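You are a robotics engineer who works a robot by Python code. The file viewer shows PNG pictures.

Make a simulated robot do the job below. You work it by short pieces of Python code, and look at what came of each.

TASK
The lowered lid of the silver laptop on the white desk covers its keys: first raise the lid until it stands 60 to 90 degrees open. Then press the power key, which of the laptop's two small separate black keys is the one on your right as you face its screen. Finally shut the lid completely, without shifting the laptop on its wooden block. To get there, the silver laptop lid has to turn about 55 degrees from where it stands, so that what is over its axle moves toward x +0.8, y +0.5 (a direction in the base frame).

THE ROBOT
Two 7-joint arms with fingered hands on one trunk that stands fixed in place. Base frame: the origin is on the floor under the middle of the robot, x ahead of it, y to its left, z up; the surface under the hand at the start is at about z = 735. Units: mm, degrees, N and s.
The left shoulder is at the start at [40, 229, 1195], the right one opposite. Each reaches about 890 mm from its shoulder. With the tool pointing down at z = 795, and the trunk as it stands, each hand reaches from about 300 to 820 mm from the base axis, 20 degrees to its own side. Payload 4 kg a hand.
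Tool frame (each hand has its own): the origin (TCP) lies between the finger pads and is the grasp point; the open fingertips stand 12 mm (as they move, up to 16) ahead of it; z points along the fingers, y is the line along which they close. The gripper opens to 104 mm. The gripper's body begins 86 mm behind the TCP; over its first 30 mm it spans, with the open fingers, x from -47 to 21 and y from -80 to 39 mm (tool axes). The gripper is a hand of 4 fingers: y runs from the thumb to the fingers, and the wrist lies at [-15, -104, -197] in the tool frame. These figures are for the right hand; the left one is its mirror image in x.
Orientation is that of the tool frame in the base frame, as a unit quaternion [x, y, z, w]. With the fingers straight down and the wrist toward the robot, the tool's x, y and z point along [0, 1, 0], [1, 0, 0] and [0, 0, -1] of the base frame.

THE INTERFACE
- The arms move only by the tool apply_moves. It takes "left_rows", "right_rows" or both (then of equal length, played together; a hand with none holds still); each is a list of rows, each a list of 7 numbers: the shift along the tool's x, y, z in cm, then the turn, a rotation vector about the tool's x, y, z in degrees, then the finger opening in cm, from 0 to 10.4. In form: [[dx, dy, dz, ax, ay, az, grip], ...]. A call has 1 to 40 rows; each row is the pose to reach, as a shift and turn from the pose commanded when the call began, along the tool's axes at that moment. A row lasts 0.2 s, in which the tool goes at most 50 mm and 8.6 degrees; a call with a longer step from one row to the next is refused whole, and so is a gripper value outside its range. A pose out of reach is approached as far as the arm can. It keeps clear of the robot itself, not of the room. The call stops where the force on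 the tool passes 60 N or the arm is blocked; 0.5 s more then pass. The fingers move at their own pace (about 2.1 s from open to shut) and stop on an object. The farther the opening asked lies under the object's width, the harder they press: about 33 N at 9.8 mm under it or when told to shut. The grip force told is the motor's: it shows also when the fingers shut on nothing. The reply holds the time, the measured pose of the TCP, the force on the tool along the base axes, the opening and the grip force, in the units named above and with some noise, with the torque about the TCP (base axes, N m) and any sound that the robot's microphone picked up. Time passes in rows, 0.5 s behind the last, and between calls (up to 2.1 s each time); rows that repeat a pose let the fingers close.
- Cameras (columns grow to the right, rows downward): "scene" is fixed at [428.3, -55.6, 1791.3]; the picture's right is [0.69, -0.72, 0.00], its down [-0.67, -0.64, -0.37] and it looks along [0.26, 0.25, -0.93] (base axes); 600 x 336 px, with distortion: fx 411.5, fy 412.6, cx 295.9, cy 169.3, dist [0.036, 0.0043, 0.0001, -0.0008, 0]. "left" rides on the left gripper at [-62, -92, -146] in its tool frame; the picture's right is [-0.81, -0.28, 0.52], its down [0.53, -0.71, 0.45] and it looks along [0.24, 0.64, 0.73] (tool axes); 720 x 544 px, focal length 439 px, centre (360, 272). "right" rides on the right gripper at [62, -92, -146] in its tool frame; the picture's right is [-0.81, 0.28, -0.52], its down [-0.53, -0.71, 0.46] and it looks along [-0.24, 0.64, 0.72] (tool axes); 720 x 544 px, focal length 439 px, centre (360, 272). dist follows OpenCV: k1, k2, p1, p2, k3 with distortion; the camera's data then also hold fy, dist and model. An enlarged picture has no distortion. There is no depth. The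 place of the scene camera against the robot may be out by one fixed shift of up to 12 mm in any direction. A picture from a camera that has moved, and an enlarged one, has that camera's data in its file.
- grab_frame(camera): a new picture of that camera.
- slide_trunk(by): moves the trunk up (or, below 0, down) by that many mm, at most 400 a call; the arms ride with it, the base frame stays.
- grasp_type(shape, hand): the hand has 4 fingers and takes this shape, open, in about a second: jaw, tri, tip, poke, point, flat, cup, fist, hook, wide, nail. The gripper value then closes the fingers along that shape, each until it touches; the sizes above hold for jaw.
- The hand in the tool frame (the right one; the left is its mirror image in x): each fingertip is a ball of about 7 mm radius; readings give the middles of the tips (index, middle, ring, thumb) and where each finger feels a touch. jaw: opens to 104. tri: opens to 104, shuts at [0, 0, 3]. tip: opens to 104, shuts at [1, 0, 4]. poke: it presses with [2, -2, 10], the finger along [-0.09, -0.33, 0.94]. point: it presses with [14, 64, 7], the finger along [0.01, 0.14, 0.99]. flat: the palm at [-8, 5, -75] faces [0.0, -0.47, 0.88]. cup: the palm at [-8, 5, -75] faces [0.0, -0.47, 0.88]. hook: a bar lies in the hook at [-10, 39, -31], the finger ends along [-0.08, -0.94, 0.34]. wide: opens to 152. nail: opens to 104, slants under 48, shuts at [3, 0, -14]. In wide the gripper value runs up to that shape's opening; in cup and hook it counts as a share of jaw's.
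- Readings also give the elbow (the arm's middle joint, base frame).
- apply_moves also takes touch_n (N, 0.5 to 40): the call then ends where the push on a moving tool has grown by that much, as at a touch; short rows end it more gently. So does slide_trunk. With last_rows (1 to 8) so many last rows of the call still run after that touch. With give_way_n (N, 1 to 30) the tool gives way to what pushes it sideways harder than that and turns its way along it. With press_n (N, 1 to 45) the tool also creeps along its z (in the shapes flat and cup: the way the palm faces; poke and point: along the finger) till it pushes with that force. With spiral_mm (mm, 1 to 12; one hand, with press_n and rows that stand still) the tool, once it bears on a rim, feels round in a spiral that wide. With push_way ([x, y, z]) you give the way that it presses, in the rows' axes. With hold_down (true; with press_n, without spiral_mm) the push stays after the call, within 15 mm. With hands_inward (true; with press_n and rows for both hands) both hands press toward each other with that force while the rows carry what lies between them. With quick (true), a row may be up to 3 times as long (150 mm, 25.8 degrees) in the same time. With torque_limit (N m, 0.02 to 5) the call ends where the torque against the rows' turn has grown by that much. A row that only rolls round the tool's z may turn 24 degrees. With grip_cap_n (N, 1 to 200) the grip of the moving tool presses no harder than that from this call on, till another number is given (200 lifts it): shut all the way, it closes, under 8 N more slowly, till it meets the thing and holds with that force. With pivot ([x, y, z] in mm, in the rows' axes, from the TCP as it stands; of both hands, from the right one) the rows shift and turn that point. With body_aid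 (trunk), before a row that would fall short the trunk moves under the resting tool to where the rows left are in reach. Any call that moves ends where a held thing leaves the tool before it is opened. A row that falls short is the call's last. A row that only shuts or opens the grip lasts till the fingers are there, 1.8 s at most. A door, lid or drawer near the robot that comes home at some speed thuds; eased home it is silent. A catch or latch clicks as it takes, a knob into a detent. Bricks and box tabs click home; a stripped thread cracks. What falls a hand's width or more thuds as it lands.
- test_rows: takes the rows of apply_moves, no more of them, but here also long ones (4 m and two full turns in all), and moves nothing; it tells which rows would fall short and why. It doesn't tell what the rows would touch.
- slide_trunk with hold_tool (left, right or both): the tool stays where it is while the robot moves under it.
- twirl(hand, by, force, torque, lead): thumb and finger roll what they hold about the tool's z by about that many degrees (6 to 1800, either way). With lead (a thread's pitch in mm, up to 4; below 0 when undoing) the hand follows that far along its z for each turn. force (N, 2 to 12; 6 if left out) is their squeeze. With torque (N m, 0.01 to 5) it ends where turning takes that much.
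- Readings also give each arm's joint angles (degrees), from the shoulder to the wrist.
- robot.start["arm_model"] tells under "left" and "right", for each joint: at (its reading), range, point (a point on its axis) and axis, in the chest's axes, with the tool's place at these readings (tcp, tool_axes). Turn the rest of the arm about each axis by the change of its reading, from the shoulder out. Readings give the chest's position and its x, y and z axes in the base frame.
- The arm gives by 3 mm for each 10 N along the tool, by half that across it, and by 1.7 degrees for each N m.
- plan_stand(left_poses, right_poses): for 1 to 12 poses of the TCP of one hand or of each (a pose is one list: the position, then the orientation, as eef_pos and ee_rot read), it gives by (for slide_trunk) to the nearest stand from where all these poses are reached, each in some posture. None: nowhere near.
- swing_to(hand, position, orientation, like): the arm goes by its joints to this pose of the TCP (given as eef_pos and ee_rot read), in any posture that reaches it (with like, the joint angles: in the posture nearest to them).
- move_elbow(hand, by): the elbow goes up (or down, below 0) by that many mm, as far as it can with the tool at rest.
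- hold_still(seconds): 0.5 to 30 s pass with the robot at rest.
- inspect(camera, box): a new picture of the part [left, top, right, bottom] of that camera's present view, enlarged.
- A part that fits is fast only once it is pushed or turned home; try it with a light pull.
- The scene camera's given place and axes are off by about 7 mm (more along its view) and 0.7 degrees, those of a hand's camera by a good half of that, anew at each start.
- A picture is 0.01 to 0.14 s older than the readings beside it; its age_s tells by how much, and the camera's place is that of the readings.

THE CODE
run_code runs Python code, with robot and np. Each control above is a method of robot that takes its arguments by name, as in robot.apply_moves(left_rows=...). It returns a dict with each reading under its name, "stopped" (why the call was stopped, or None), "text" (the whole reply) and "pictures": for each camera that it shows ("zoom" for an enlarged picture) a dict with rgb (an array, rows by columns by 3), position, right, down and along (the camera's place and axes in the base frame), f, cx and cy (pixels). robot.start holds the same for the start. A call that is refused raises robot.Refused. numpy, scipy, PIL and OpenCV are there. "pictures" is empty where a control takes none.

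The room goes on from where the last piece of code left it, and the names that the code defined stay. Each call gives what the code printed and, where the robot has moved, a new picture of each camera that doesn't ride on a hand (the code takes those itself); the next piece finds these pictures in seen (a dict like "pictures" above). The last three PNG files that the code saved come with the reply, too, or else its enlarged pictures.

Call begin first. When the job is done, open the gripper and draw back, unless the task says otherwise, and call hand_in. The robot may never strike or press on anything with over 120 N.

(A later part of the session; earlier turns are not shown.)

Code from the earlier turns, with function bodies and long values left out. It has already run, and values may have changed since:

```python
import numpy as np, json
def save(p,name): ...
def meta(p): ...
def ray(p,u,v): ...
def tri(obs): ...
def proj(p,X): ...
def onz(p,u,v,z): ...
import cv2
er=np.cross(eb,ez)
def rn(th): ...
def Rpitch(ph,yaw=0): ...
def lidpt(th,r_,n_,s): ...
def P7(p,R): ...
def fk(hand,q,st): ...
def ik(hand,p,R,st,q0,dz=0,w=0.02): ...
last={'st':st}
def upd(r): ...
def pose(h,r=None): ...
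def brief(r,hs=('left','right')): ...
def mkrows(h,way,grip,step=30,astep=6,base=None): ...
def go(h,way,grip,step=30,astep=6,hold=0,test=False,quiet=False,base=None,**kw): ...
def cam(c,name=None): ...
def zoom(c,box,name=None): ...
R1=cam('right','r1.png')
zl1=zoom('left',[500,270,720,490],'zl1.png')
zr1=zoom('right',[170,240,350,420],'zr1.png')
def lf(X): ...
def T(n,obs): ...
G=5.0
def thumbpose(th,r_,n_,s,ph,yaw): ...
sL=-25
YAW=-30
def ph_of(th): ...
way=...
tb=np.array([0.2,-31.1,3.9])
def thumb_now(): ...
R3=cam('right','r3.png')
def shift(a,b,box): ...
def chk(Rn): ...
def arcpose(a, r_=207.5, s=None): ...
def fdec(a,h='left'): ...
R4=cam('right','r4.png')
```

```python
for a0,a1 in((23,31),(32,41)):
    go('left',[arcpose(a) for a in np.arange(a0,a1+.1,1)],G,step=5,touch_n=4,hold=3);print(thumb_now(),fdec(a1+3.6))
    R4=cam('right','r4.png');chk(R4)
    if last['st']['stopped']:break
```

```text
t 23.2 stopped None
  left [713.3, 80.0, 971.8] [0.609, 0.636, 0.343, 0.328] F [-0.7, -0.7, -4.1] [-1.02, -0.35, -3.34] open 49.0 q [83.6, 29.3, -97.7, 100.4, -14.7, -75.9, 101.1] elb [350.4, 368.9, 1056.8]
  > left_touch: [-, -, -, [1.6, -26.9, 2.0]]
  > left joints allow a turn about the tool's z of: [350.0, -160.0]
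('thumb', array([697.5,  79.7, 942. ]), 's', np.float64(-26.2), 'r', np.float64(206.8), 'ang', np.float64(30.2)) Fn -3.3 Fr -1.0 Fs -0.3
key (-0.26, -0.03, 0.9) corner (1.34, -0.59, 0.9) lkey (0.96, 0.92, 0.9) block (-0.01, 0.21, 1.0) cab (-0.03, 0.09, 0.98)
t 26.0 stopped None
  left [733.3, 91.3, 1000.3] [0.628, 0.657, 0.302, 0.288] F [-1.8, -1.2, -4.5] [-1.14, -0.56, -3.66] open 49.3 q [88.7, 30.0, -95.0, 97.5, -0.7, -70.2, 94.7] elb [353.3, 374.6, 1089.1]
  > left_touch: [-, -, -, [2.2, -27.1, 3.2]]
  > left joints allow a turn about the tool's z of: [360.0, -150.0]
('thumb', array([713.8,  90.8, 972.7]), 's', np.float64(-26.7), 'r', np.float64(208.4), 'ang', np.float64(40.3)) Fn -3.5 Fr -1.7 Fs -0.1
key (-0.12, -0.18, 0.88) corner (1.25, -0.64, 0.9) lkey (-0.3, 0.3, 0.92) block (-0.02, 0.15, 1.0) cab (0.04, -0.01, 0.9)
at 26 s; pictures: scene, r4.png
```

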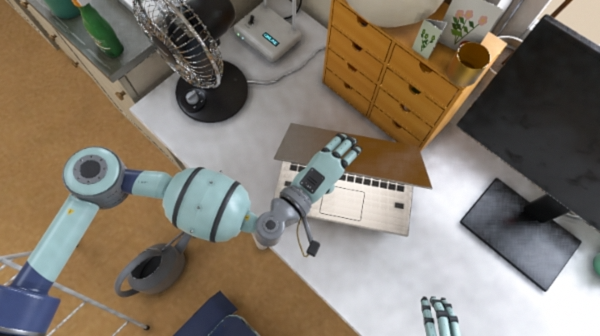

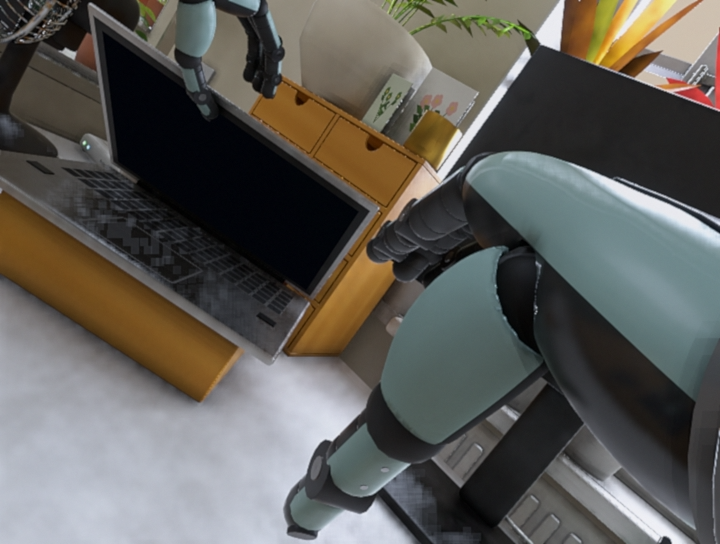

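```python
for a0,a1 in((42,50),(51,59),(60,68)):
    go('left',[arcpose(a) for a in np.arange(a0,a1+.1,1)],G,step=5,touch_n=3,hold=3);print(thumb_now(),fdec(a1+3.6))
    R4=cam('right','r4.png');chk(R4)
    k=shift(R1,R4,(250,308,284,332))
    if last['st']['stopped'] or abs(k[0])>1.2 or abs(k[1])>1.2:break
```

```text
t 28.6 stopped None
  left [756.4, 103.5, 1021.1] [0.644, 0.67, 0.267, 0.256] F [-2.6, -1.3, -3.6] [-1.9, -0.29, -2.7] open 49.3 q [92.2, 29.8, -92.7, 91.8, 10.8, -64.2, 87.6] elb [354.8, 374.4, 1107.4]
  > left_touch: [-, -, -, [1.8, -26.5, 2.4]]
  > left joints allow a turn about the tool's z of: [70.0, -120.0]
('thumb', array([734.2, 103. , 995.7]), 's', np.float64(-26.1), 'r', np.float64(207.8), 'ang', np.float64(49.4)) Fn -3.0 Fr -1.1 Fs -0.8
key (-0.22, -0.03, 0.9) corner (0.86, -0.45, 0.9) lkey (1.07, 0.87, 0.93) block (0.05, 0.08, 1.0) cab (0.14, 0.05, 0.57)
t 31.3 stopped None
  left [781.6, 118.0, 1039.0] [0.65, 0.684, 0.24, 0.229] F [-2.2, -1.6, -2.7] [-1.53, -1.01, -2.43] open 49.4 q [96.3, 28.4, -92.9, 83.9, 21.7, -59.5, 81.1] elb [356.0, 365.6, 1125.9]
  > left_touch: [-, -, -, [2.8, -27.0, 3.2]]
  > left joints allow a turn about the tool's z of: [40.0, -90.0]
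('thumb', array([ 757.4,  117.1, 1015.5]), 's', np.float64(-25.5), 'r', np.float64(207.8), 'ang', np.float64(58.7)) Fn -2.7 Fr -1.3 Fs 0.0
key (-0.26, 0.03, 0.88) corner (1.05, -0.42, 0.89) lkey (1.12, 0.88, 0.95) block (0.08, 0.2, 0.99) cab (0.25, 0.17, 0.37)
t 34.0 stopped None
  left [806.2, 134.2, 1051.3] [0.661, 0.691, 0.21, 0.203] F [-2.0, -0.3, -1.4] [-1.4, -1.61, -1.69] open 49.2 q [98.2, 26.2, -91.8, 74.0, 32.5, -54.3, 71.3] elb [355.6, 352.7, 1139.4]
  > left_touch: [-, -, -, [2.8, -27.1, 3.1]]
  > left joints allow a turn about the tool's z of: [30.0, -70.0]
('thumb', array([ 781.9,  132.9, 1030.5]), 's', np.float64(-25.6), 'r', np.float64(208.1), 'ang', np.float64(67.7)) Fn -2.5 Fr -1.0 Fs 0.6
key (-0.12, -0.19, 0.88) corner (1.26, -0.79, 0.9) lkey (1.24, 0.78, 0.95) block (0.05, -0.02, 1.0) cab (0.06, 0.09, 0.18)
at 34 s; pictures: scene, r4.png
```

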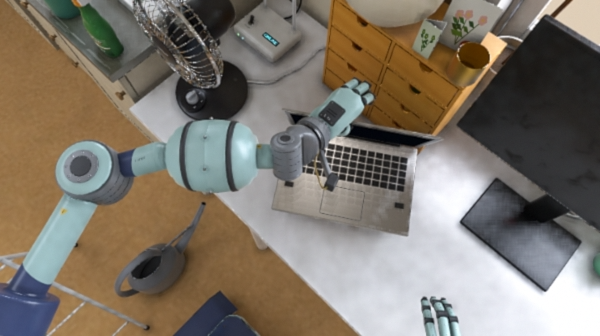

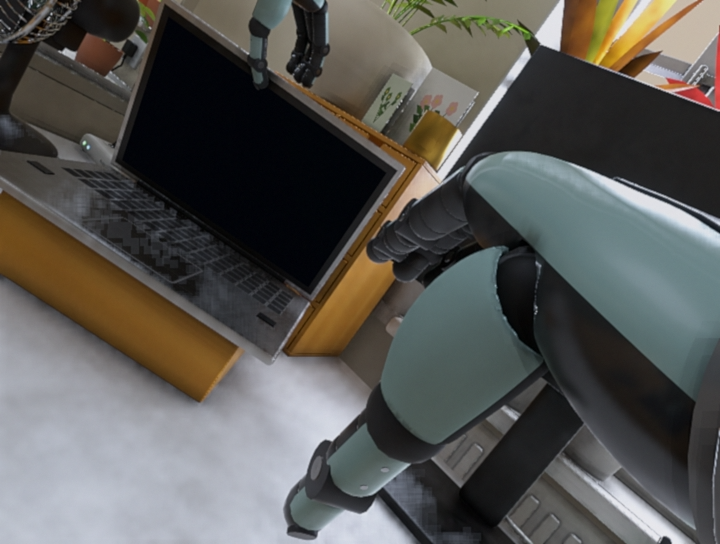

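```python
go('left',[arcpose(a) for a in (69,70,71)],G,step=5,touch_n=3,hold=3);print(thumb_now(),fdec(74))
go('left',[arcpose(a) for a in (70,69,68,67,66,65)],G,step=5,hold=3);print(thumb_now(),fdec(74))
R5=cam('right','r5.png');chk(R5)
zs=zoom('scene',[250,80,460,250],'zs.png');L5=cam('left','l5.png')
```

```text
t 35.6 stopped None
  left [815.9, 139.4, 1054.3] [0.665, 0.693, 0.203, 0.192] F [-1.1, -0.3, -0.6] [-2.05, -1.71, -0.76] open 49.8 q [98.7, 25.1, -91.5, 70.0, 35.9, -52.7, 67.4] elb [357.6, 347.6, 1145.0]
  > left_touch: [-, -, -, [3.4, -28.0, 4.5]]
  > left joints allow a turn about the tool's z of: [30.0, -60.0]
('thumb', array([ 789.9,  138.1, 1033.6]), 's', np.float64(-25.7), 'r', np.float64(207.6), 'ang', np.float64(70.4)) Fn -2.8 Fr -0.0 Fs 0.3
t 37.5 stopped None
  left [797.6, 129.6, 1048.7] [0.658, 0.688, 0.222, 0.21] F [0.5, -0.8, 0.4] [-0.29, 0.23, -0.06] open 49.0 q [98.4, 27.0, -93.2, 77.4, 29.0, -55.6, 75.2] elb [355.6, 358.4, 1137.8]
  > left joints allow a turn about the tool's z of: [30.0, -80.0]
('thumb', array([ 772.8,  128.2, 1026.6]), 's', np.float64(-26.6), 'r', np.float64(208.6), 'ang', np.float64(64.7)) Fn -0.1 Fr -0.0 Fs -0.3
key (-0.16, 0.03, 0.9) corner (1.04, -0.37, 0.9) lkey (1.18, 0.86, 0.95) block (0.26, 0.23, 0.99) cab (0.13, 0.35, 0.17)
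at 38 s; pictures: scene, r5.png, zs.png, l5.png
```

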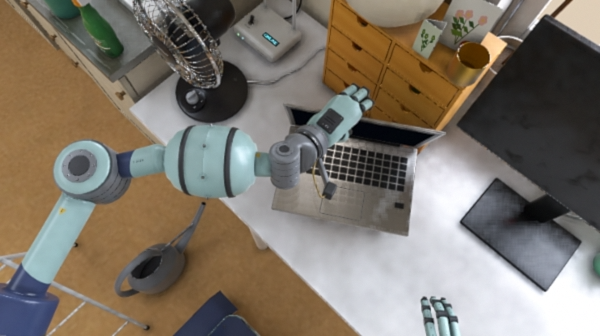

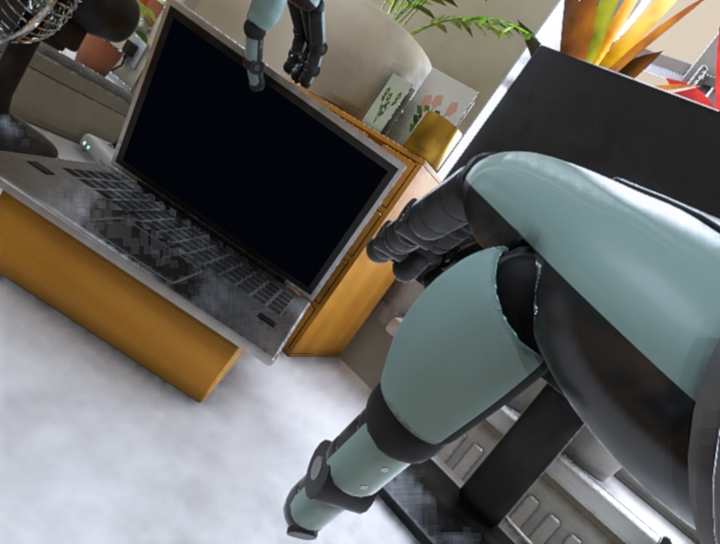

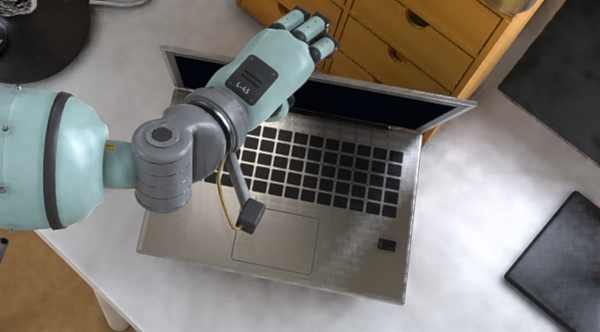

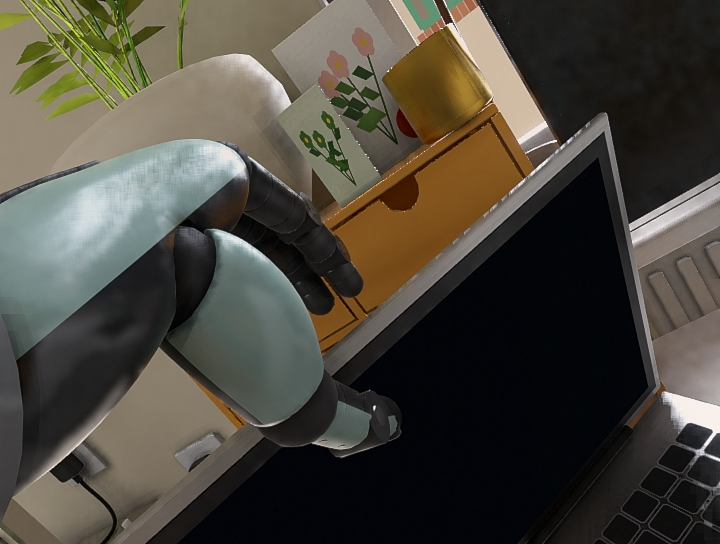

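```python
X=T('lid top R',[(zs,477,104),(R5,405,167),(L5,606,113)]);d=lf(X);print('angle',np.degrees(np.arctan2(d[2],d[1])),np.hypot(d[1],d[2]))
X=T('lid top L',[(zs,161,46),(R5,167,-2)]);d=lf(X);print('angle',np.degrees(np.arctan2(d[2],d[1])))
key=T('key',[(zl1,424,319),(zr1,379,238),(zs,386.5,245)])
p,R=pose('left');r_,n_=rn(72)
w=[(p+r_*60,R),(p+r_*70+np.array([-150,30,0]),R)]
go('left',w,G,step=10,touch_n=3)
for hand in('right','left'):
  for ph in(90,75,60,45):
    o=[]
    for yaw in(20,0,-20,-40,-60):
        R=Rpitch(ph,yaw)
        o.append(robot.plan_stand(**{hand+'_poses':[P7(key-R.apply([2,-2,10]),R),P7(key+[0,0,40]-R.apply([2,-2,10]),R)]})['text'][4:])
    print(hand,ph,o)
```

```text
lid top R [ 896.   -16.8 1053.4] [2.7, 4.2, 3.4] s,f,z [161.9  63.2 215.4]
angle 73.6479097653969 224.48028866695626
lid top L [ 721.6  266.6 1049.7] [5.6, 5.6] s,f,z [-170.8   58.   211.7]
angle 74.67848992513521
key [803.4 -40.  833.6] [3.0, 3.8, 1.5] s,f,z [131.7 153.7  -4.4]
t 46.6 stopped None
  left [630.6, 148.0, 1113.4] [0.659, 0.688, 0.222, 0.21] F [-0.5, -0.2, 0.1] None open 49.0 q [107.8, 43.9, -89.4, 116.6, 35.6, -78.5, 80.2] elb [296.9, 444.4, 1177.5]
  > left joints allow a turn about the tool's z of: [220.0, -110.0]
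right 90 ['None', 'None', 'None', 'None', 'None']
right 75 ['None', 'None', 'None', 'None', 'None']
right 60 ['None', '-100.0', '-100.0', '-100.0', 'None']
right 45 ['None', '-100.0', '-100.0', '-100.0', '-200.0']
left 90 ['None', 'None', 'None', 'None', 'None']
left 75 ['None', 'None', 'None', 'None', 'None']
left 60 ['None', 'None', 'None', '-100.0', '-100.0']
left 45 ['None', 'None', '-200.0', '-100.0', '-100.0']
at 47 s; pictures: scene
```

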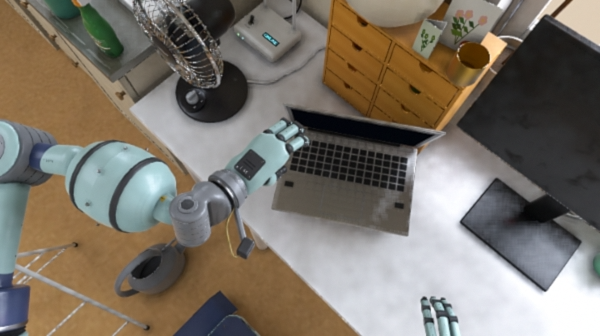

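```python
z1=zoom('scene',[250,100,450,260],'z1.png')
zk=zoom('scene',[345,180,445,240],'zk.png');print(meta(zk))
zc=zoom('scene',[250,160,350,220])
p,R=pose('left');go('left',[(np.array([560,170,1130.]),Rpitch(80,-55))],G,step=25,astep=5)
p,R=pose('right');go('right',[(np.array([620,-190,1030.]),Rpitch(52,-12))],10.4,step=25,astep=5)
brief(upd(robot.slide_trunk(by=-100)))
r=upd(robot.grasp_type(shape='poke',hand='right'));print(r['text'])
R6=cam('right','r6.png')
```

```text
{'position': array([ 428.3,  -55.6, 1791.3]), 'right': array([ 0.6911, -0.7227,  0.    ]), 'down': array([-0.6725, -0.6431, -0.3663]), 'along': array([ 0.2648,  0.2532, -0.9305]), 'f': 2286.8, 'cx': -249.1, 'cy': -59.3, 'age_s': 0.102}
t 48.6 stopped None
  left [559.0, 171.4, 1130.0] [0.828, 0.553, 0.049, 0.079] F [0.2, -0.1, -0.3] None open 49.0 q [113.7, 52.5, -82.7, 108.8, 83.5, -70.8, 38.7] elb [253.0, 482.8, 1195.9]
  > left joints allow a turn about the tool's z of: [130.0, -170.0]
t 50.5 stopped None
  right [618.6, -187.5, 1030.3] [0.538, 0.776, 0.269, 0.188] F [0.5, -0.7, 0.4] None open 103.6 q [77.8, 61.9, -70.0, 120.6, -147.1, 44.6, -122.4] elb [223.7, -519.7, 1070.2]
  > right joints allow a turn about the tool's z of: [330.0, -20.0]
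t 52.3 stopped None
  left [557.8, 171.9, 1032.1] [0.828, 0.553, 0.05, 0.078] F [0.4, 0.6, 0.0] None open 49.0 q [113.9, 52.2, -82.9, 108.5, 83.5, -70.7, 38.7] elb [250.3, 484.0, 1096.4]
  right [618.4, -189.8, 932.0] [0.539, 0.777, 0.268, 0.186] F [0.5, -0.1, 0.5] None open 103.6 q [77.6, 61.8, -69.6, 120.2, -146.5, 44.4, -123.0] elb [224.0, -520.1, 969.1]
time: 53.9
left_eef_pos: [558.0, 171.0, 1030.8]
left_ee_rot: [0.828, 0.553, 0.05, 0.078]
left_wrist_force: [-0.7, -0.1, 0.5]
left_wrist_torque: [0.03, 0.01, 0.03]
left_opening: 49.0
left_grip_force: 0.0
left_shape: jaw
left_fingertips: [[-6.5, 31.6, 4.1], [10.9, 32.8, 3.7], [27.5, 32.1, 0.3], [-0.3, -33.1, 3.5]]
left_joint angles: [113.8, 52.3, -82.9, 108.6, 83.5, -70.6, 38.7]
left_elbow: [250.3, 484.0, 1096.4]
right_eef_pos: [617.4, -189.0, 930.4]
right_ee_rot: [0.539, 0.777, 0.268, 0.185]
right_wrist_force: [0.2, -0.1, -0.3]
right_wrist_torque: [0.01, 0.01, 0.01]
right_opening: 0.0
right_grip_force: 0.1
right_shape: poke
right_fingertips: [[1.5, 5.6, 5.7], [-9.2, -4.2, -44.9], [-24.6, -8.0, -51.1], [10.7, 1.6, -38.2]]
right_joint angles: [77.4, 61.8, -69.6, 120.2, -146.7, 44.3, -122.9]
right_elbow: [224.5, -519.0, 969.1]
trunk travel left (down, up): [-202.0, 305.0]
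chest position: [13.9, -0.5, 998.5]
chest axes: [[0.9999, 0.0, -0.0135], [0.0, 1.0, 0.0], [0.0135, 0.0, 0.9999]]
at 54 s; pictures: scene, z1.png, zk.png, r6.png
```

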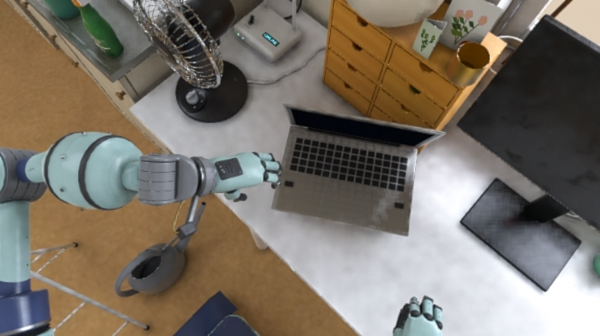

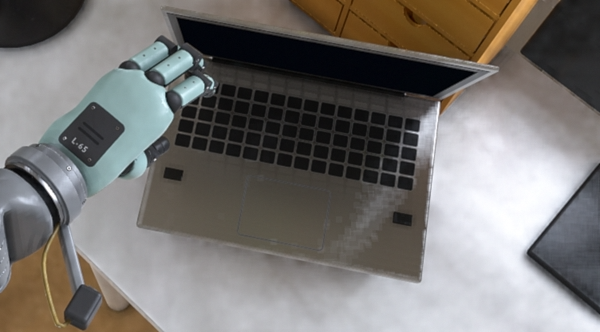

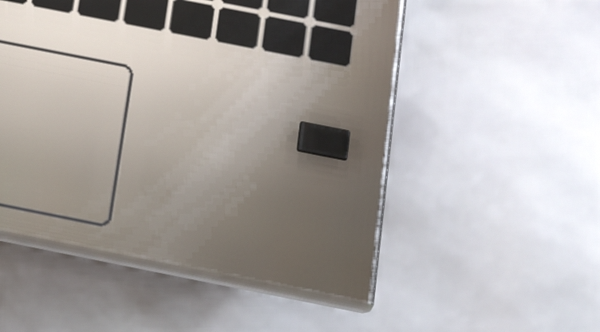

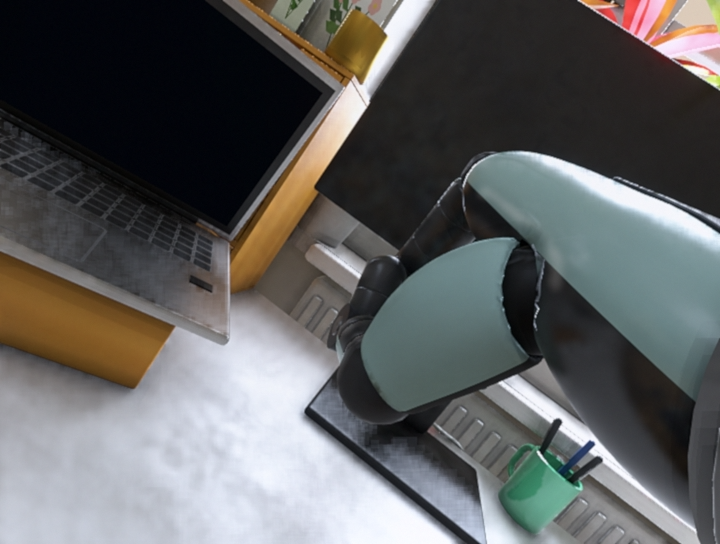

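```python
print(last['st']['right_fingertips'])
key=T('key',[(zl1,424,319),(zr1,379,238),(zk,323,140),(R6,201,284)])
T('key hand only',[(zl1,424,319),(zr1,379,238),(R6,201,284)])
print(onz(zk,323,140,836),onz(R6,201,284,836),onz(zr1,379,238,836),onz(zl1,424,319,836))
tipb=np.array([1.5,5.6,5.7])
def pokepose(c,ph,yaw):
    R=Rpitch(ph,yaw);return (np.array(c,float)-R.apply(tipb),R)
for ph in(62,66,70,74):
  for yaw in(-8,-18,-28):
    print(ph,yaw,end=' ')
    rows=mkrows('right',[pokepose(key+[0,0,50],ph,yaw),pokepose(key+[0,0,0],ph,yaw)],0)
    print(robot.test_rows(right_rows=rows)['text'].split('\n')[0][:200])
```

```text
[[1.5, 5.6, 5.7], [-9.2, -4.2, -44.9], [-24.6, -8.0, -51.1], [10.7, 1.6, -38.2]]
key [804.1 -39.6 831.9] [4.3, 3.1, 2.0, 2.9] s,f,z [131.8 152.9  -6.1]
key hand only [795.5 -42.6 835. ] [3.8, 1.5, 2.3] s,f,z [129.7 161.8  -3. ]
[804.6 -39.4 836. ] [787.8 -45.9 836. ] [789.5 -46.6 836. ] [803.6 -41.9 836. ]
62 -8 every row is in reach
62 -18 every row is in reach
62 -28 every row is in reach
66 -8 every row is in reach
66 -18 every row is in reach
66 -28 every row is in reach
70 -8 every row is in reach
70 -18 every row is in reach
70 -28 every row is in reach
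74 -8 every row is in reach
74 -18 every row is in reach
74 -28 every row is in reach
at 54 s; pictures: scene
```

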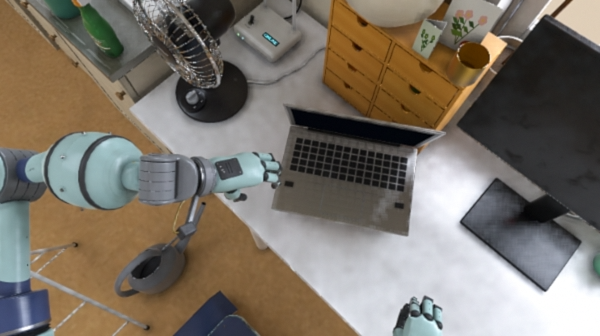

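```python
PH,YW=70,-15
go('right',[pokepose(key+[-40,-25,90],PH,YW),pokepose(key+[0,0,45],PH,YW)],0,step=15,astep=4,touch_n=4,hold=3)
print(last['st']['right_fingertips'])
L7=cam('left','l7.png');R7=cam('right','r7.png');zk2=zoom('scene',[345,180,445,240],'zk2.png')
p,R=pose('right');tip=p+R.apply(tipb);print(tip,'L',proj(L7,tip),proj(L7,key),'R',proj(R7,tip),proj(R7,key),'S',proj(zk2,tip),proj(zk2,key))
```

```text
t 65.6 stopped None
  right [798.0, -43.4, 880.9] [0.581, 0.795, 0.141, 0.106] F [-0.1, 0.5, -0.4] [0.15, -0.09, -0.05] open 0.0 q [88.1, 16.2, -78.0, 59.3, -126.7, 47.3, -145.9] elb [379.8, -296.8, 993.5]
  > right joints allow a turn about the tool's z of: [60.0, -10.0]
[[0.8, 1.0, 2.7], [-9.2, -4.3, -47.0], [-25.0, -7.0, -55.8], [6.4, -3.0, -41.2]]
[804.44121453 -39.79562188 877.49130321] L [463.02674205 162.43440727] [479.41710471 191.19328674] R [354.97021659 344.44780664] [298.84657234 402.07334735] S [346.70172028 112.36977875] [320.49058233 143.63708686]
at 66 s; pictures: scene, l7.png, r7.png, zk2.png
```

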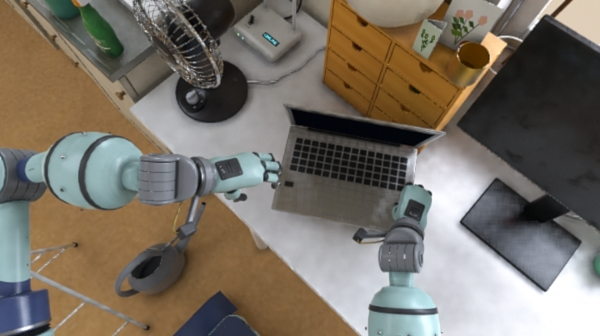

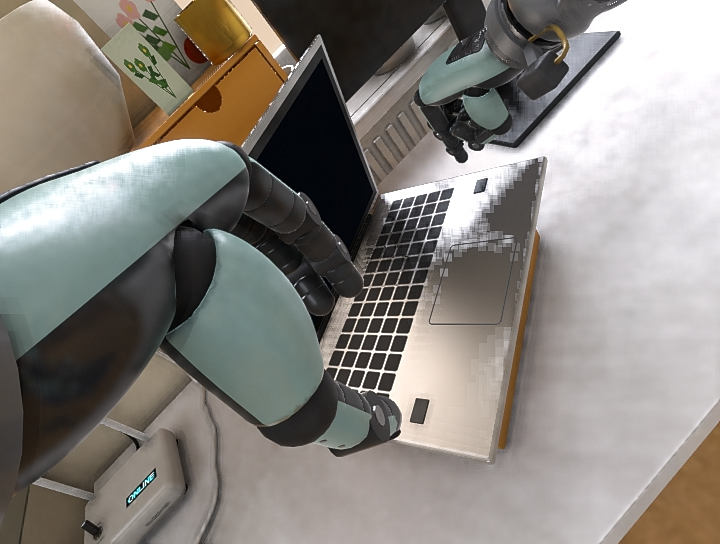

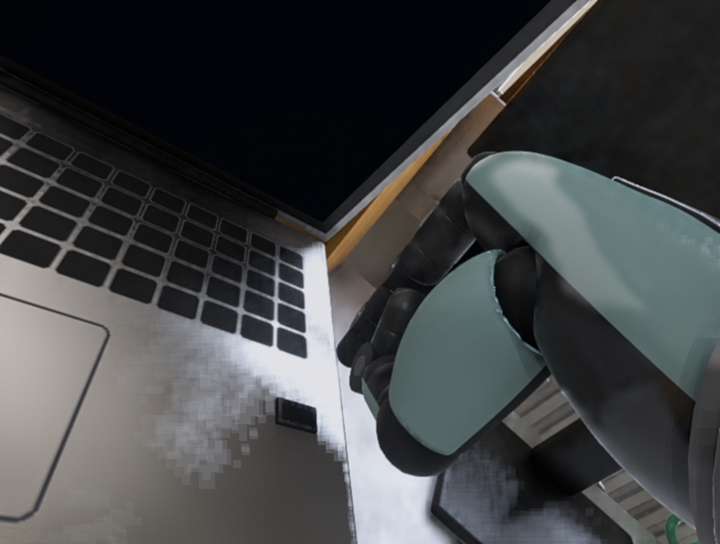

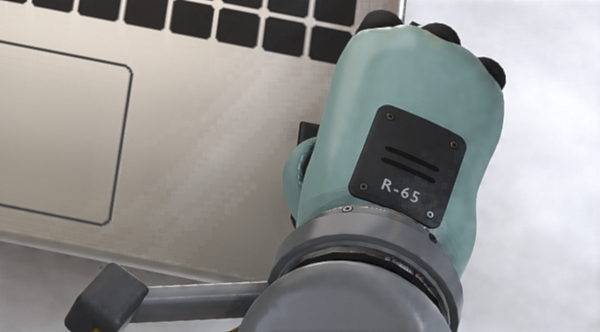

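```python
tipb=np.array(last['st']['right_fingertips'][0])
zl7=zoom('left',[410,110,530,210],'zl7.png');zr7=zoom('right',[250,310,420,450],'zr7.png')
tip=p+R.apply(tipb);print(tip,'L',proj(zl7,tip),proj(zl7,key),'R',proj(zr7,tip),proj(zr7,key))
```

```text
[799.54775413 -42.07941517 878.71127597] L [343.31039553 276.79730025] [411.26388414 441.68790816] R [444.95787519 162.88424592] [219.45454683 357.77190498]
at 66 s; pictures: zl7.png, zr7.png
```

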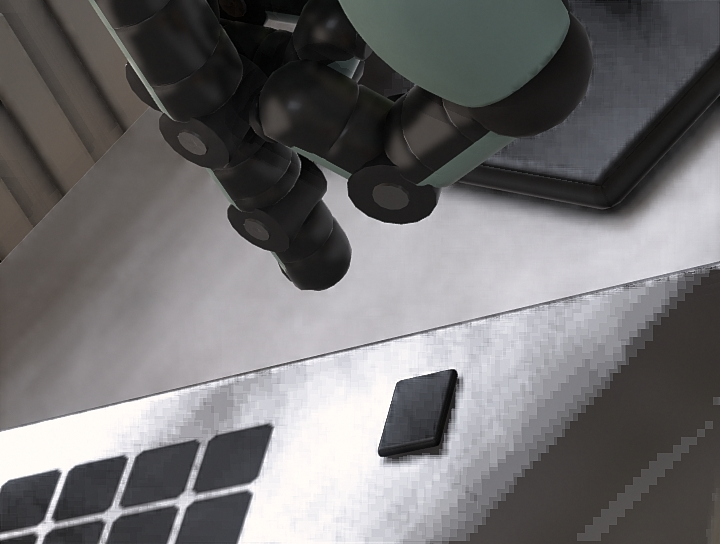

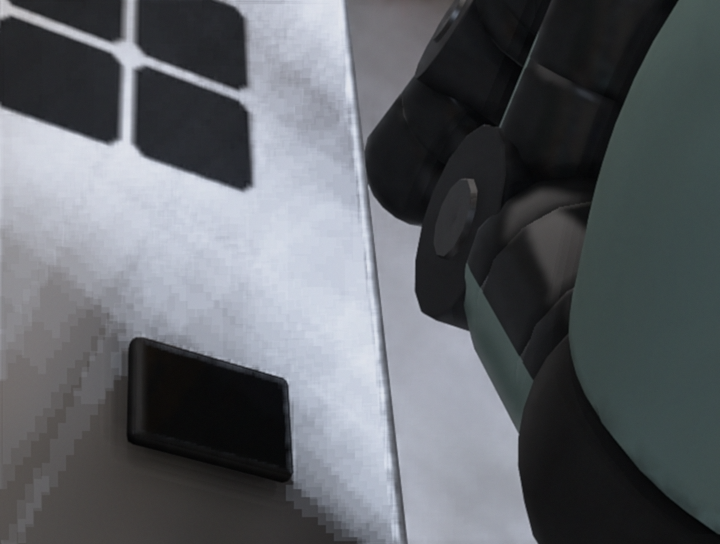

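```python
t_=T('tip',[(zl7,318,257),(zr7,425,165)]);k_=T('key',[(zl7,417,409),(zr7,214,406)])
print(k_-t_)
p,R=pose('right');d=k_-t_
go('right',[(p+d+[0,0,7+10],R)],0,step=3,touch_n=2,hold=3);print(last['st']['right_fingertips'])
zl8=zoom('left',[410,110,530,210],'zl8.png');zr8=zoom('right',[250,290,420,430],'zr8.png')
```

```text
tip [799.7 -40.6 881.6] [4.0, 4.0] s,f,z [130.2 157.2  43.6]
key [793.  -40.8 841.8] [3.7, 3.7] s,f,z [126.8 162.9   3.8]
[ -6.7  -0.2 -39.8]
t 68.0 stopped None
  right [792.5, -43.4, 858.9] [0.581, 0.795, 0.141, 0.106] F [0.2, 0.8, 0.1] [0.06, 0.1, 0.08] open 0.0 q [86.1, 17.4, -78.9, 62.1, -129.4, 46.4, -143.0] elb [377.3, -305.8, 981.1]
  > right joints allow a turn about the tool's z of: [70.0, -10.0]
[[0.8, 1.0, 2.7], [-9.2, -4.3, -47.0], [-25.0, -7.0, -55.8], [6.4, -3.0, -41.2]]
at 68 s; pictures: scene, zl8.png, zr8.png
```

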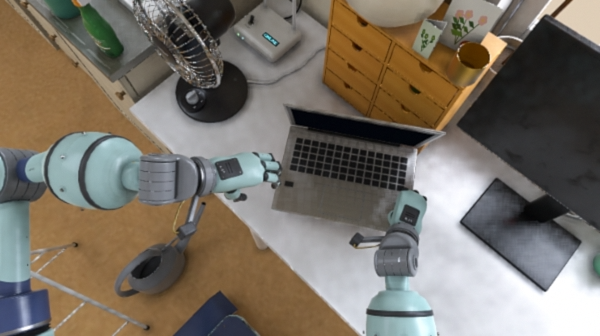

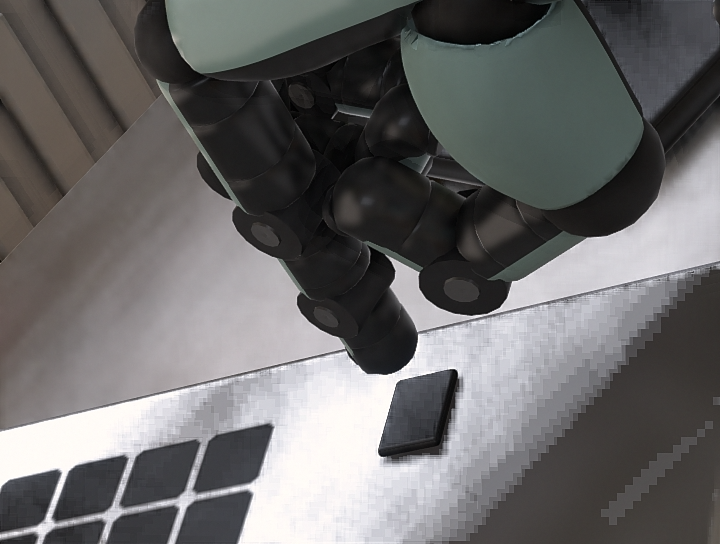

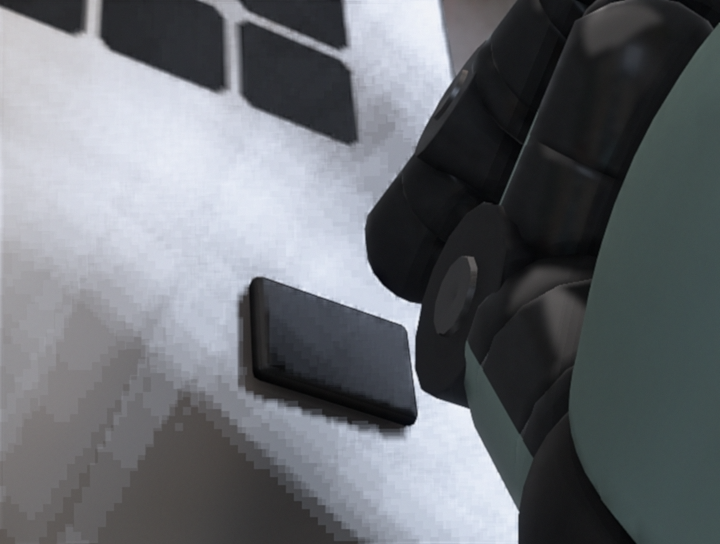

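```python
t_=T('tip',[(zl8,384,342),(zr8,425,243)]);k_=T('key',[(zl8,417,409),(zr8,338,348)])
d=k_-t_;print(d)
p,R=pose('right')
q=p+[d[0],d[1],0]
go('right',[(q,R),(q+[0,0,-22],R)],0,step=1,touch_n=0.9)
brief(upd(robot.hold_still(seconds=0.5)),('right',));print(last['st']['right_fingertips'])
zl9=zoom('left',[410,110,530,210],'zl9.png');zr9=zoom('right',[250,290,420,430],'zr9.png')
```

```text
tip [798.1 -42.6 856.1] [3.7, 3.7] s,f,z [131.1 159.6  18.1]
key [800.3 -43.6 835.4] [3.7, 3.7] s,f,z [133.1 158.3  -2.6]
[  2.2  -1.  -20.7]
t 73.2 stopped stopped in row 24 (right hand): the force on the tool changed by as much as was asked; the commanded pose now lies on the row's line, as far along as the tool got
  right [794.5, -45.8, 841.3] [0.581, 0.795, 0.141, 0.106] F [0.0, -0.5, 1.6] None open 0.0 q [84.7, 17.3, -79.4, 61.3, -130.3, 44.7, -142.6] elb [376.9, -302.2, 972.8]
  > right_touch: [[3.6, 1.4, 9.8], -, -, -]
  > right joints allow a turn about the tool's z of: [70.0, -10.0]
  > heard: click
  > stopped in row 24 (right hand): the force on the tool changed by as much as was asked; the commanded pose now lies on the row's line, as far along as the tool got
t 73.7 stopped None
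  right [794.7, -45.8, 841.2] [0.581, 0.795, 0.141, 0.106] F [-0.4, -0.3, 0.1] [-0.02, -0.01, 0.74] open 0.0 q [84.7, 17.3, -79.4, 61.3, -130.3, 44.7, -142.6] elb [376.9, -302.2, 972.8]
  > right_touch: [[1.9, -1.6, 9.0], -, -, -]
[[1.4, 0.5, 3.2], [-9.2, -4.3, -47.0], [-25.0, -7.0, -55.8], [6.4, -3.0, -41.2]]
at 74 s; pictures: scene, zl9.png, zr9.png
```

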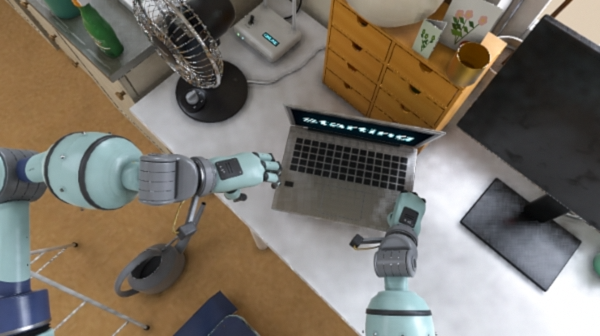

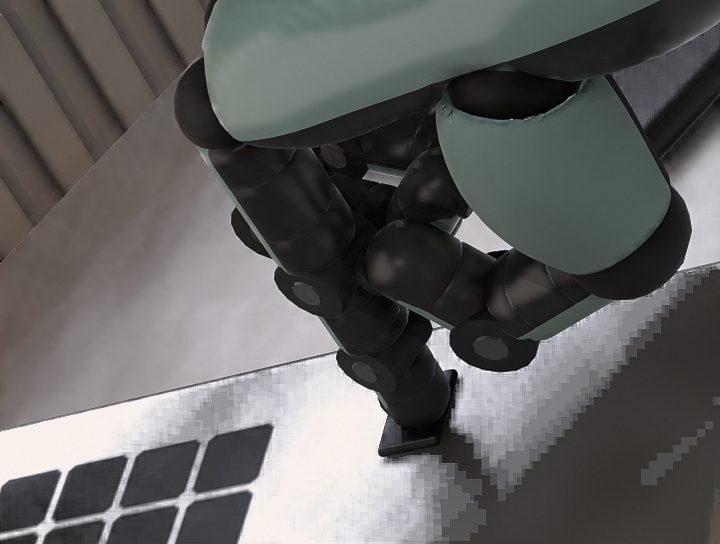

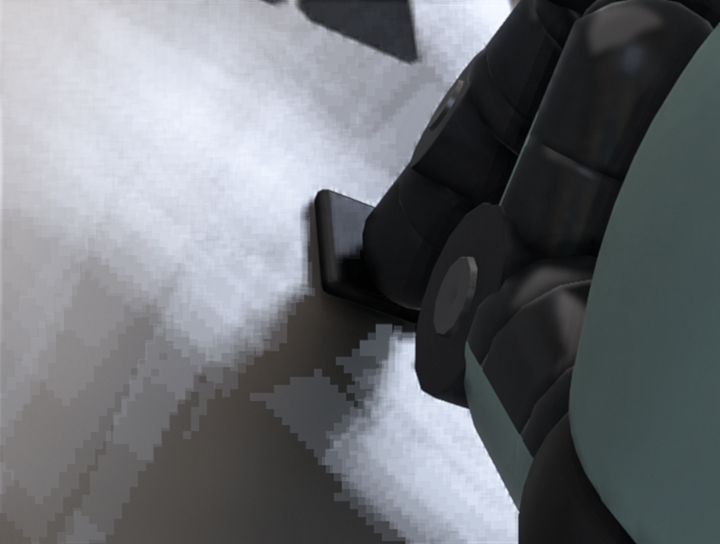

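```python
p,R=pose('right')
go('right',[(p+[0,0,45],R),(p+[-60,-40,90],R)],0,step=12)
go('right',[(np.array([600,-230,940.]),Rpitch(52,5))],0,step=25,astep=5,hold=2)
R10=cam('right','r10.png');L10=cam('left','l10.png');z2=zoom('scene',[250,100,450,260],'z2.png')
```

```text
t 76.6 stopped None
  right [734.8, -86.2, 930.6] [0.581, 0.795, 0.141, 0.106] F [0.1, -0.3, 0.7] None open 0.0 q [91.5, 29.6, -77.1, 81.7, -126.2, 56.5, -138.8] elb [352.4, -373.4, 1012.8]
  > right joints allow a turn about the tool's z of: [100.0, -20.0]
t 79.5 stopped None
  right [599.1, -230.1, 941.5] [0.421, 0.847, 0.291, 0.142] F [-0.6, -1.3, 0.2] [0.34, -0.2, 0.25] open 0.0 q [84.4, 71.8, -77.5, 112.8, -98.4, 22.2, -170.4] elb [175.2, -547.2, 996.5]
  > right joints allow a turn about the tool's z of: [0.0, 0.0]
at 80 s; pictures: scene, r10.png, l10.png, z2.png
```

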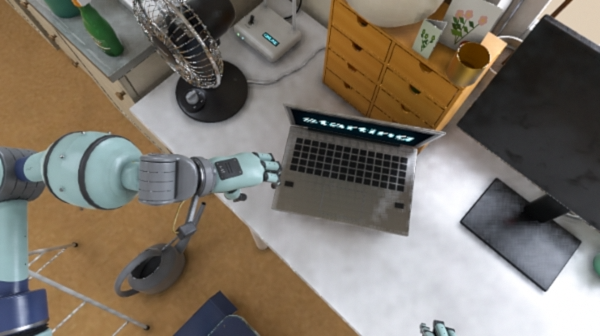

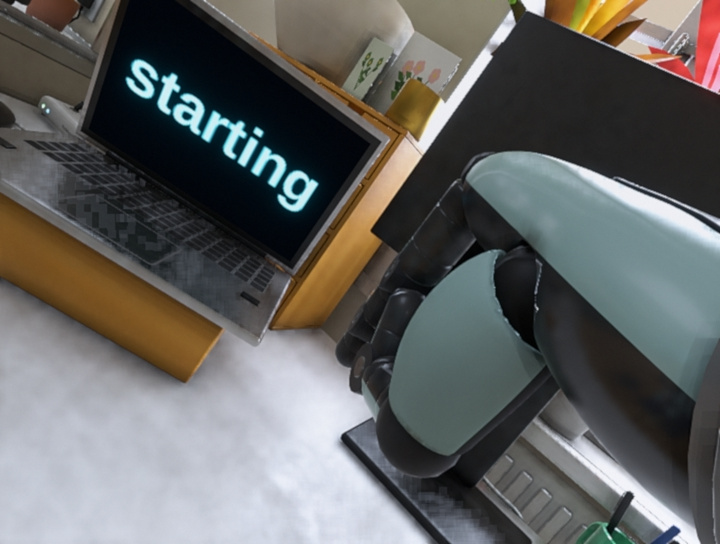

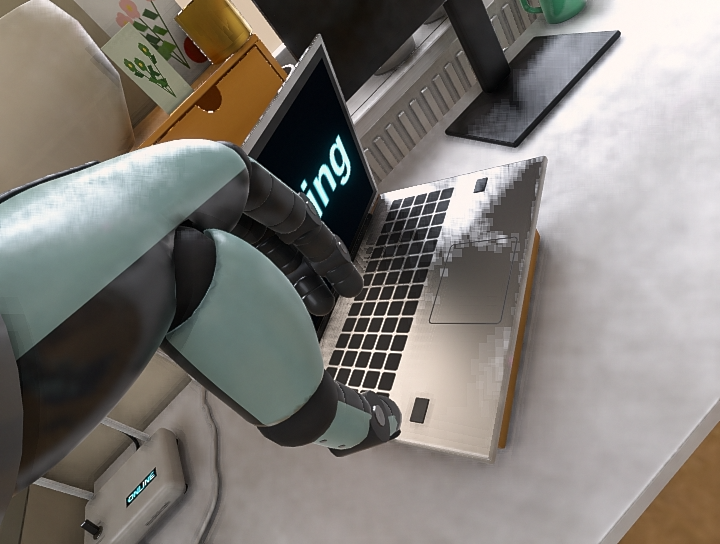

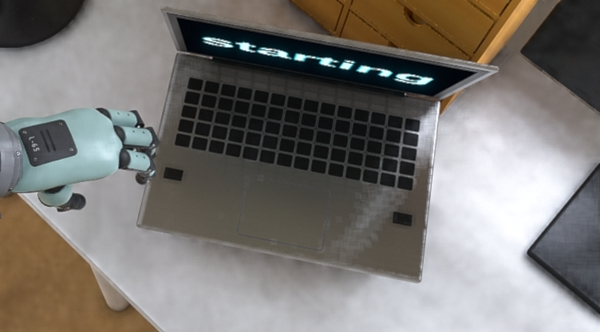

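```python
brief(upd(robot.slide_trunk(by=100)))
go('right',[(np.array([590,-240,930.]),Rpitch(52,4))],0,step=25,astep=5,hold=2)
ib=np.array([-6.5,31.6,4.1])
def idxpose(a,r_=205,s=-20):
    R=Rpitch(np.interp(a,[25,50,82],[30,47,61]),YAW);return (lidpt(a,r_,0,s)-R.apply(ib),R)
for a in(82,77,60,40,28):
    p,R=idxpose(a);d=lf(p+R.apply(tb));print(a,'thumb r,ang',np.hypot(d[1],d[2]).round(),np.degrees(np.arctan2(d[2],d[1])).round(1),d)
p,R=idxpose(82);r_,n_=rn(74)
way=[(p+r_*75+np.array([-150,30,0]),R),(p+r_*65,R),(p,R)]
go('left',way+[idxpose(a) for a in range(80,27,-4)],G,test=True)
go('left',way[:2],G,step=20,astep=4,hold=2)
print(last['st']['left_fingertips'])
R11=cam('right','r11.png');L11=cam('left','l11.png')
```

```text
t 81.3 stopped None
  left [556.3, 171.7, 1129.4] [0.828, 0.553, 0.049, 0.077] F [0.0, -0.2, 0.8] None open 49.0 q [113.3, 52.8, -83.2, 109.6, 82.8, -70.2, 39.2] elb [251.9, 484.3, 1196.3]
  right [598.7, -229.1, 1037.9] [0.421, 0.847, 0.291, 0.142] F [-0.3, -0.7, -0.6] None open 0.0 q [84.7, 71.9, -78.0, 113.1, -99.0, 22.0, -169.8] elb [176.4, -546.8, 1097.9]
t 83.7 stopped None
  right [590.2, -240.4, 932.3] [0.423, 0.846, 0.291, 0.143] F [0.4, 0.0, -0.2] [0.07, -0.01, -0.18] open 0.0 q [69.4, 73.3, -78.6, 112.9, -113.9, 9.5, -164.5] elb [161.2, -551.8, 1062.8]
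  > right joints allow a turn about the tool's z of: [0.0, 0.0]
82 thumb r,ang 188.0 67.2 [-53.3  72.8 172.8]
77 thumb r,ang 190.0 61.9 [-52.7  89.3 167.4]
60 thumb r,ang 198.0 44.4 [-50.4 141.7 138.6]
40 thumb r,ang 207.0 24.0 [-46.1 188.9  84. ]
28 thumb r,ang 211.0 11.8 [-42.5 206.6  43.2]
29 every row is in reach
left fingertips at the last pose, as now bent (base frame): [[700.0, 74.0, 935.0], [699.0, 91.0, 935.0], [695.0, 107.0, 937.0], [664.0, 79.0, 880.0]]
t 87.6 stopped None
  left [783.2, 150.5, 1091.7] [0.67, 0.698, 0.182, 0.175] F [-0.4, 0.2, -0.5] [0.53, 0.18, 0.2] open 49.0 q [103.5, 29.2, -91.7, 76.5, 43.7, -57.7, 64.2] elb [347.6, 372.8, 1175.9]
  > left joints allow a turn about the tool's z of: [80.0, -80.0]
[[-6.5, 31.6, 4.1], [10.9, 32.8, 3.7], [27.5, 32.1, 0.3], [-0.3, -33.1, 3.5]]
at 88 s; pictures: scene, r11.png, l11.png
```

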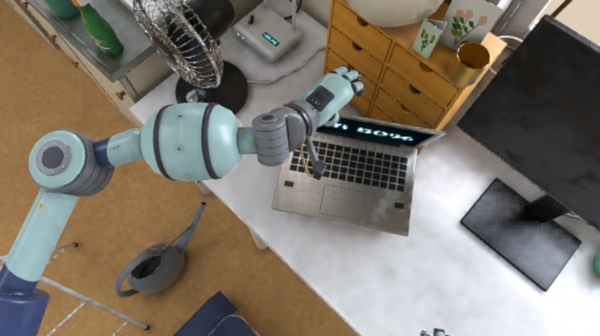

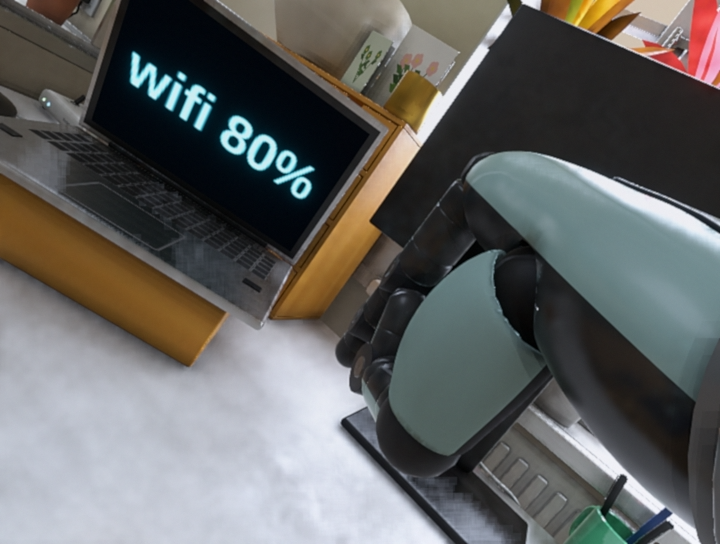

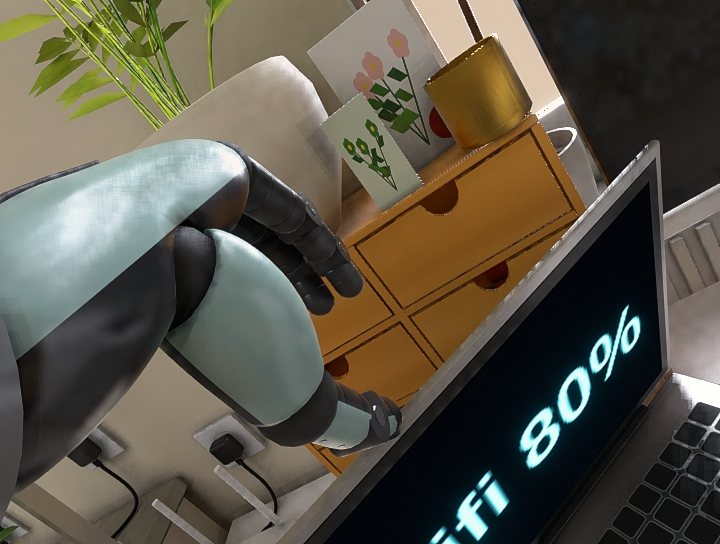

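```python
def idx_now():
    p,R=pose('left');X=p+R.apply(last['st']['left_fingertips'][0]);d=lf(X)
    return 'index',X.round(1),'s',float(d[0]),'r',round(float(np.hypot(d[1],d[2])),1),'ang',round(float(np.degrees(np.arctan2(d[2],d[1]))),1)
def chk2(Rn):
    k=shift(R11,Rn,(236,270,272,298));print('key',k,'corner',shift(R11,Rn,(240,305,275,335)),'block',shift(R11,Rn,(170,345,210,375)));return k
go('left',[way[2]],G,step=5,touch_n=2,hold=2);print(idx_now())
if not last['st']['stopped']:
    go('left',[idxpose(a) for a in np.arange(81,69.9,-1)],G,step=5,touch_n=4,hold=3);print(idx_now(),fdec(67))
R12=cam('right','r12.png');chk2(R12);L12=cam('left','l12.png')
```

```text
t 90.7 stopped None
  left [797.8, 161.9, 1030.8] [0.667, 0.701, 0.182, 0.174] F [0.0, -0.3, -0.2] [-0.29, 0.08, 0.31] open 49.0 q [97.6, 29.6, -93.3, 75.3, 37.3, -53.5, 68.7] elb [348.7, 371.1, 1143.9]
  > left joints allow a turn about the tool's z of: [30.0, -70.0]
('index', array([ 827.7,  156.9, 1042.6]), 's', -21.3, 'r', 206.4, 'ang', 82.3)
t 94.1 stopped None
  left [765.3, 137.8, 1015.4] [0.663, 0.69, 0.21, 0.202] F [1.2, 0.4, -0.9] [1.14, 1.36, -0.15] open 49.9 q [94.4, 32.3, -92.6, 87.7, 25.1, -59.3, 78.9] elb [346.3, 386.0, 1126.3]
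  > left_touch: [[-9.0, 26.9, 2.8], -, -, -]
  > left joints allow a turn about the tool's z of: [40.0, -100.0]
('index', array([ 793.2,  133.2, 1031. ]), 's', -19.8, 'r', 205.1, 'ang', 70.2) Fn 1.5 Fr -0.8 Fs -0.5
key (0.0, -0.15, 0.98) corner (-0.15, -0.28, 0.99) block (-0.1, 0.0, 0.99)
at 94 s; pictures: scene, r12.png, l12.png
```

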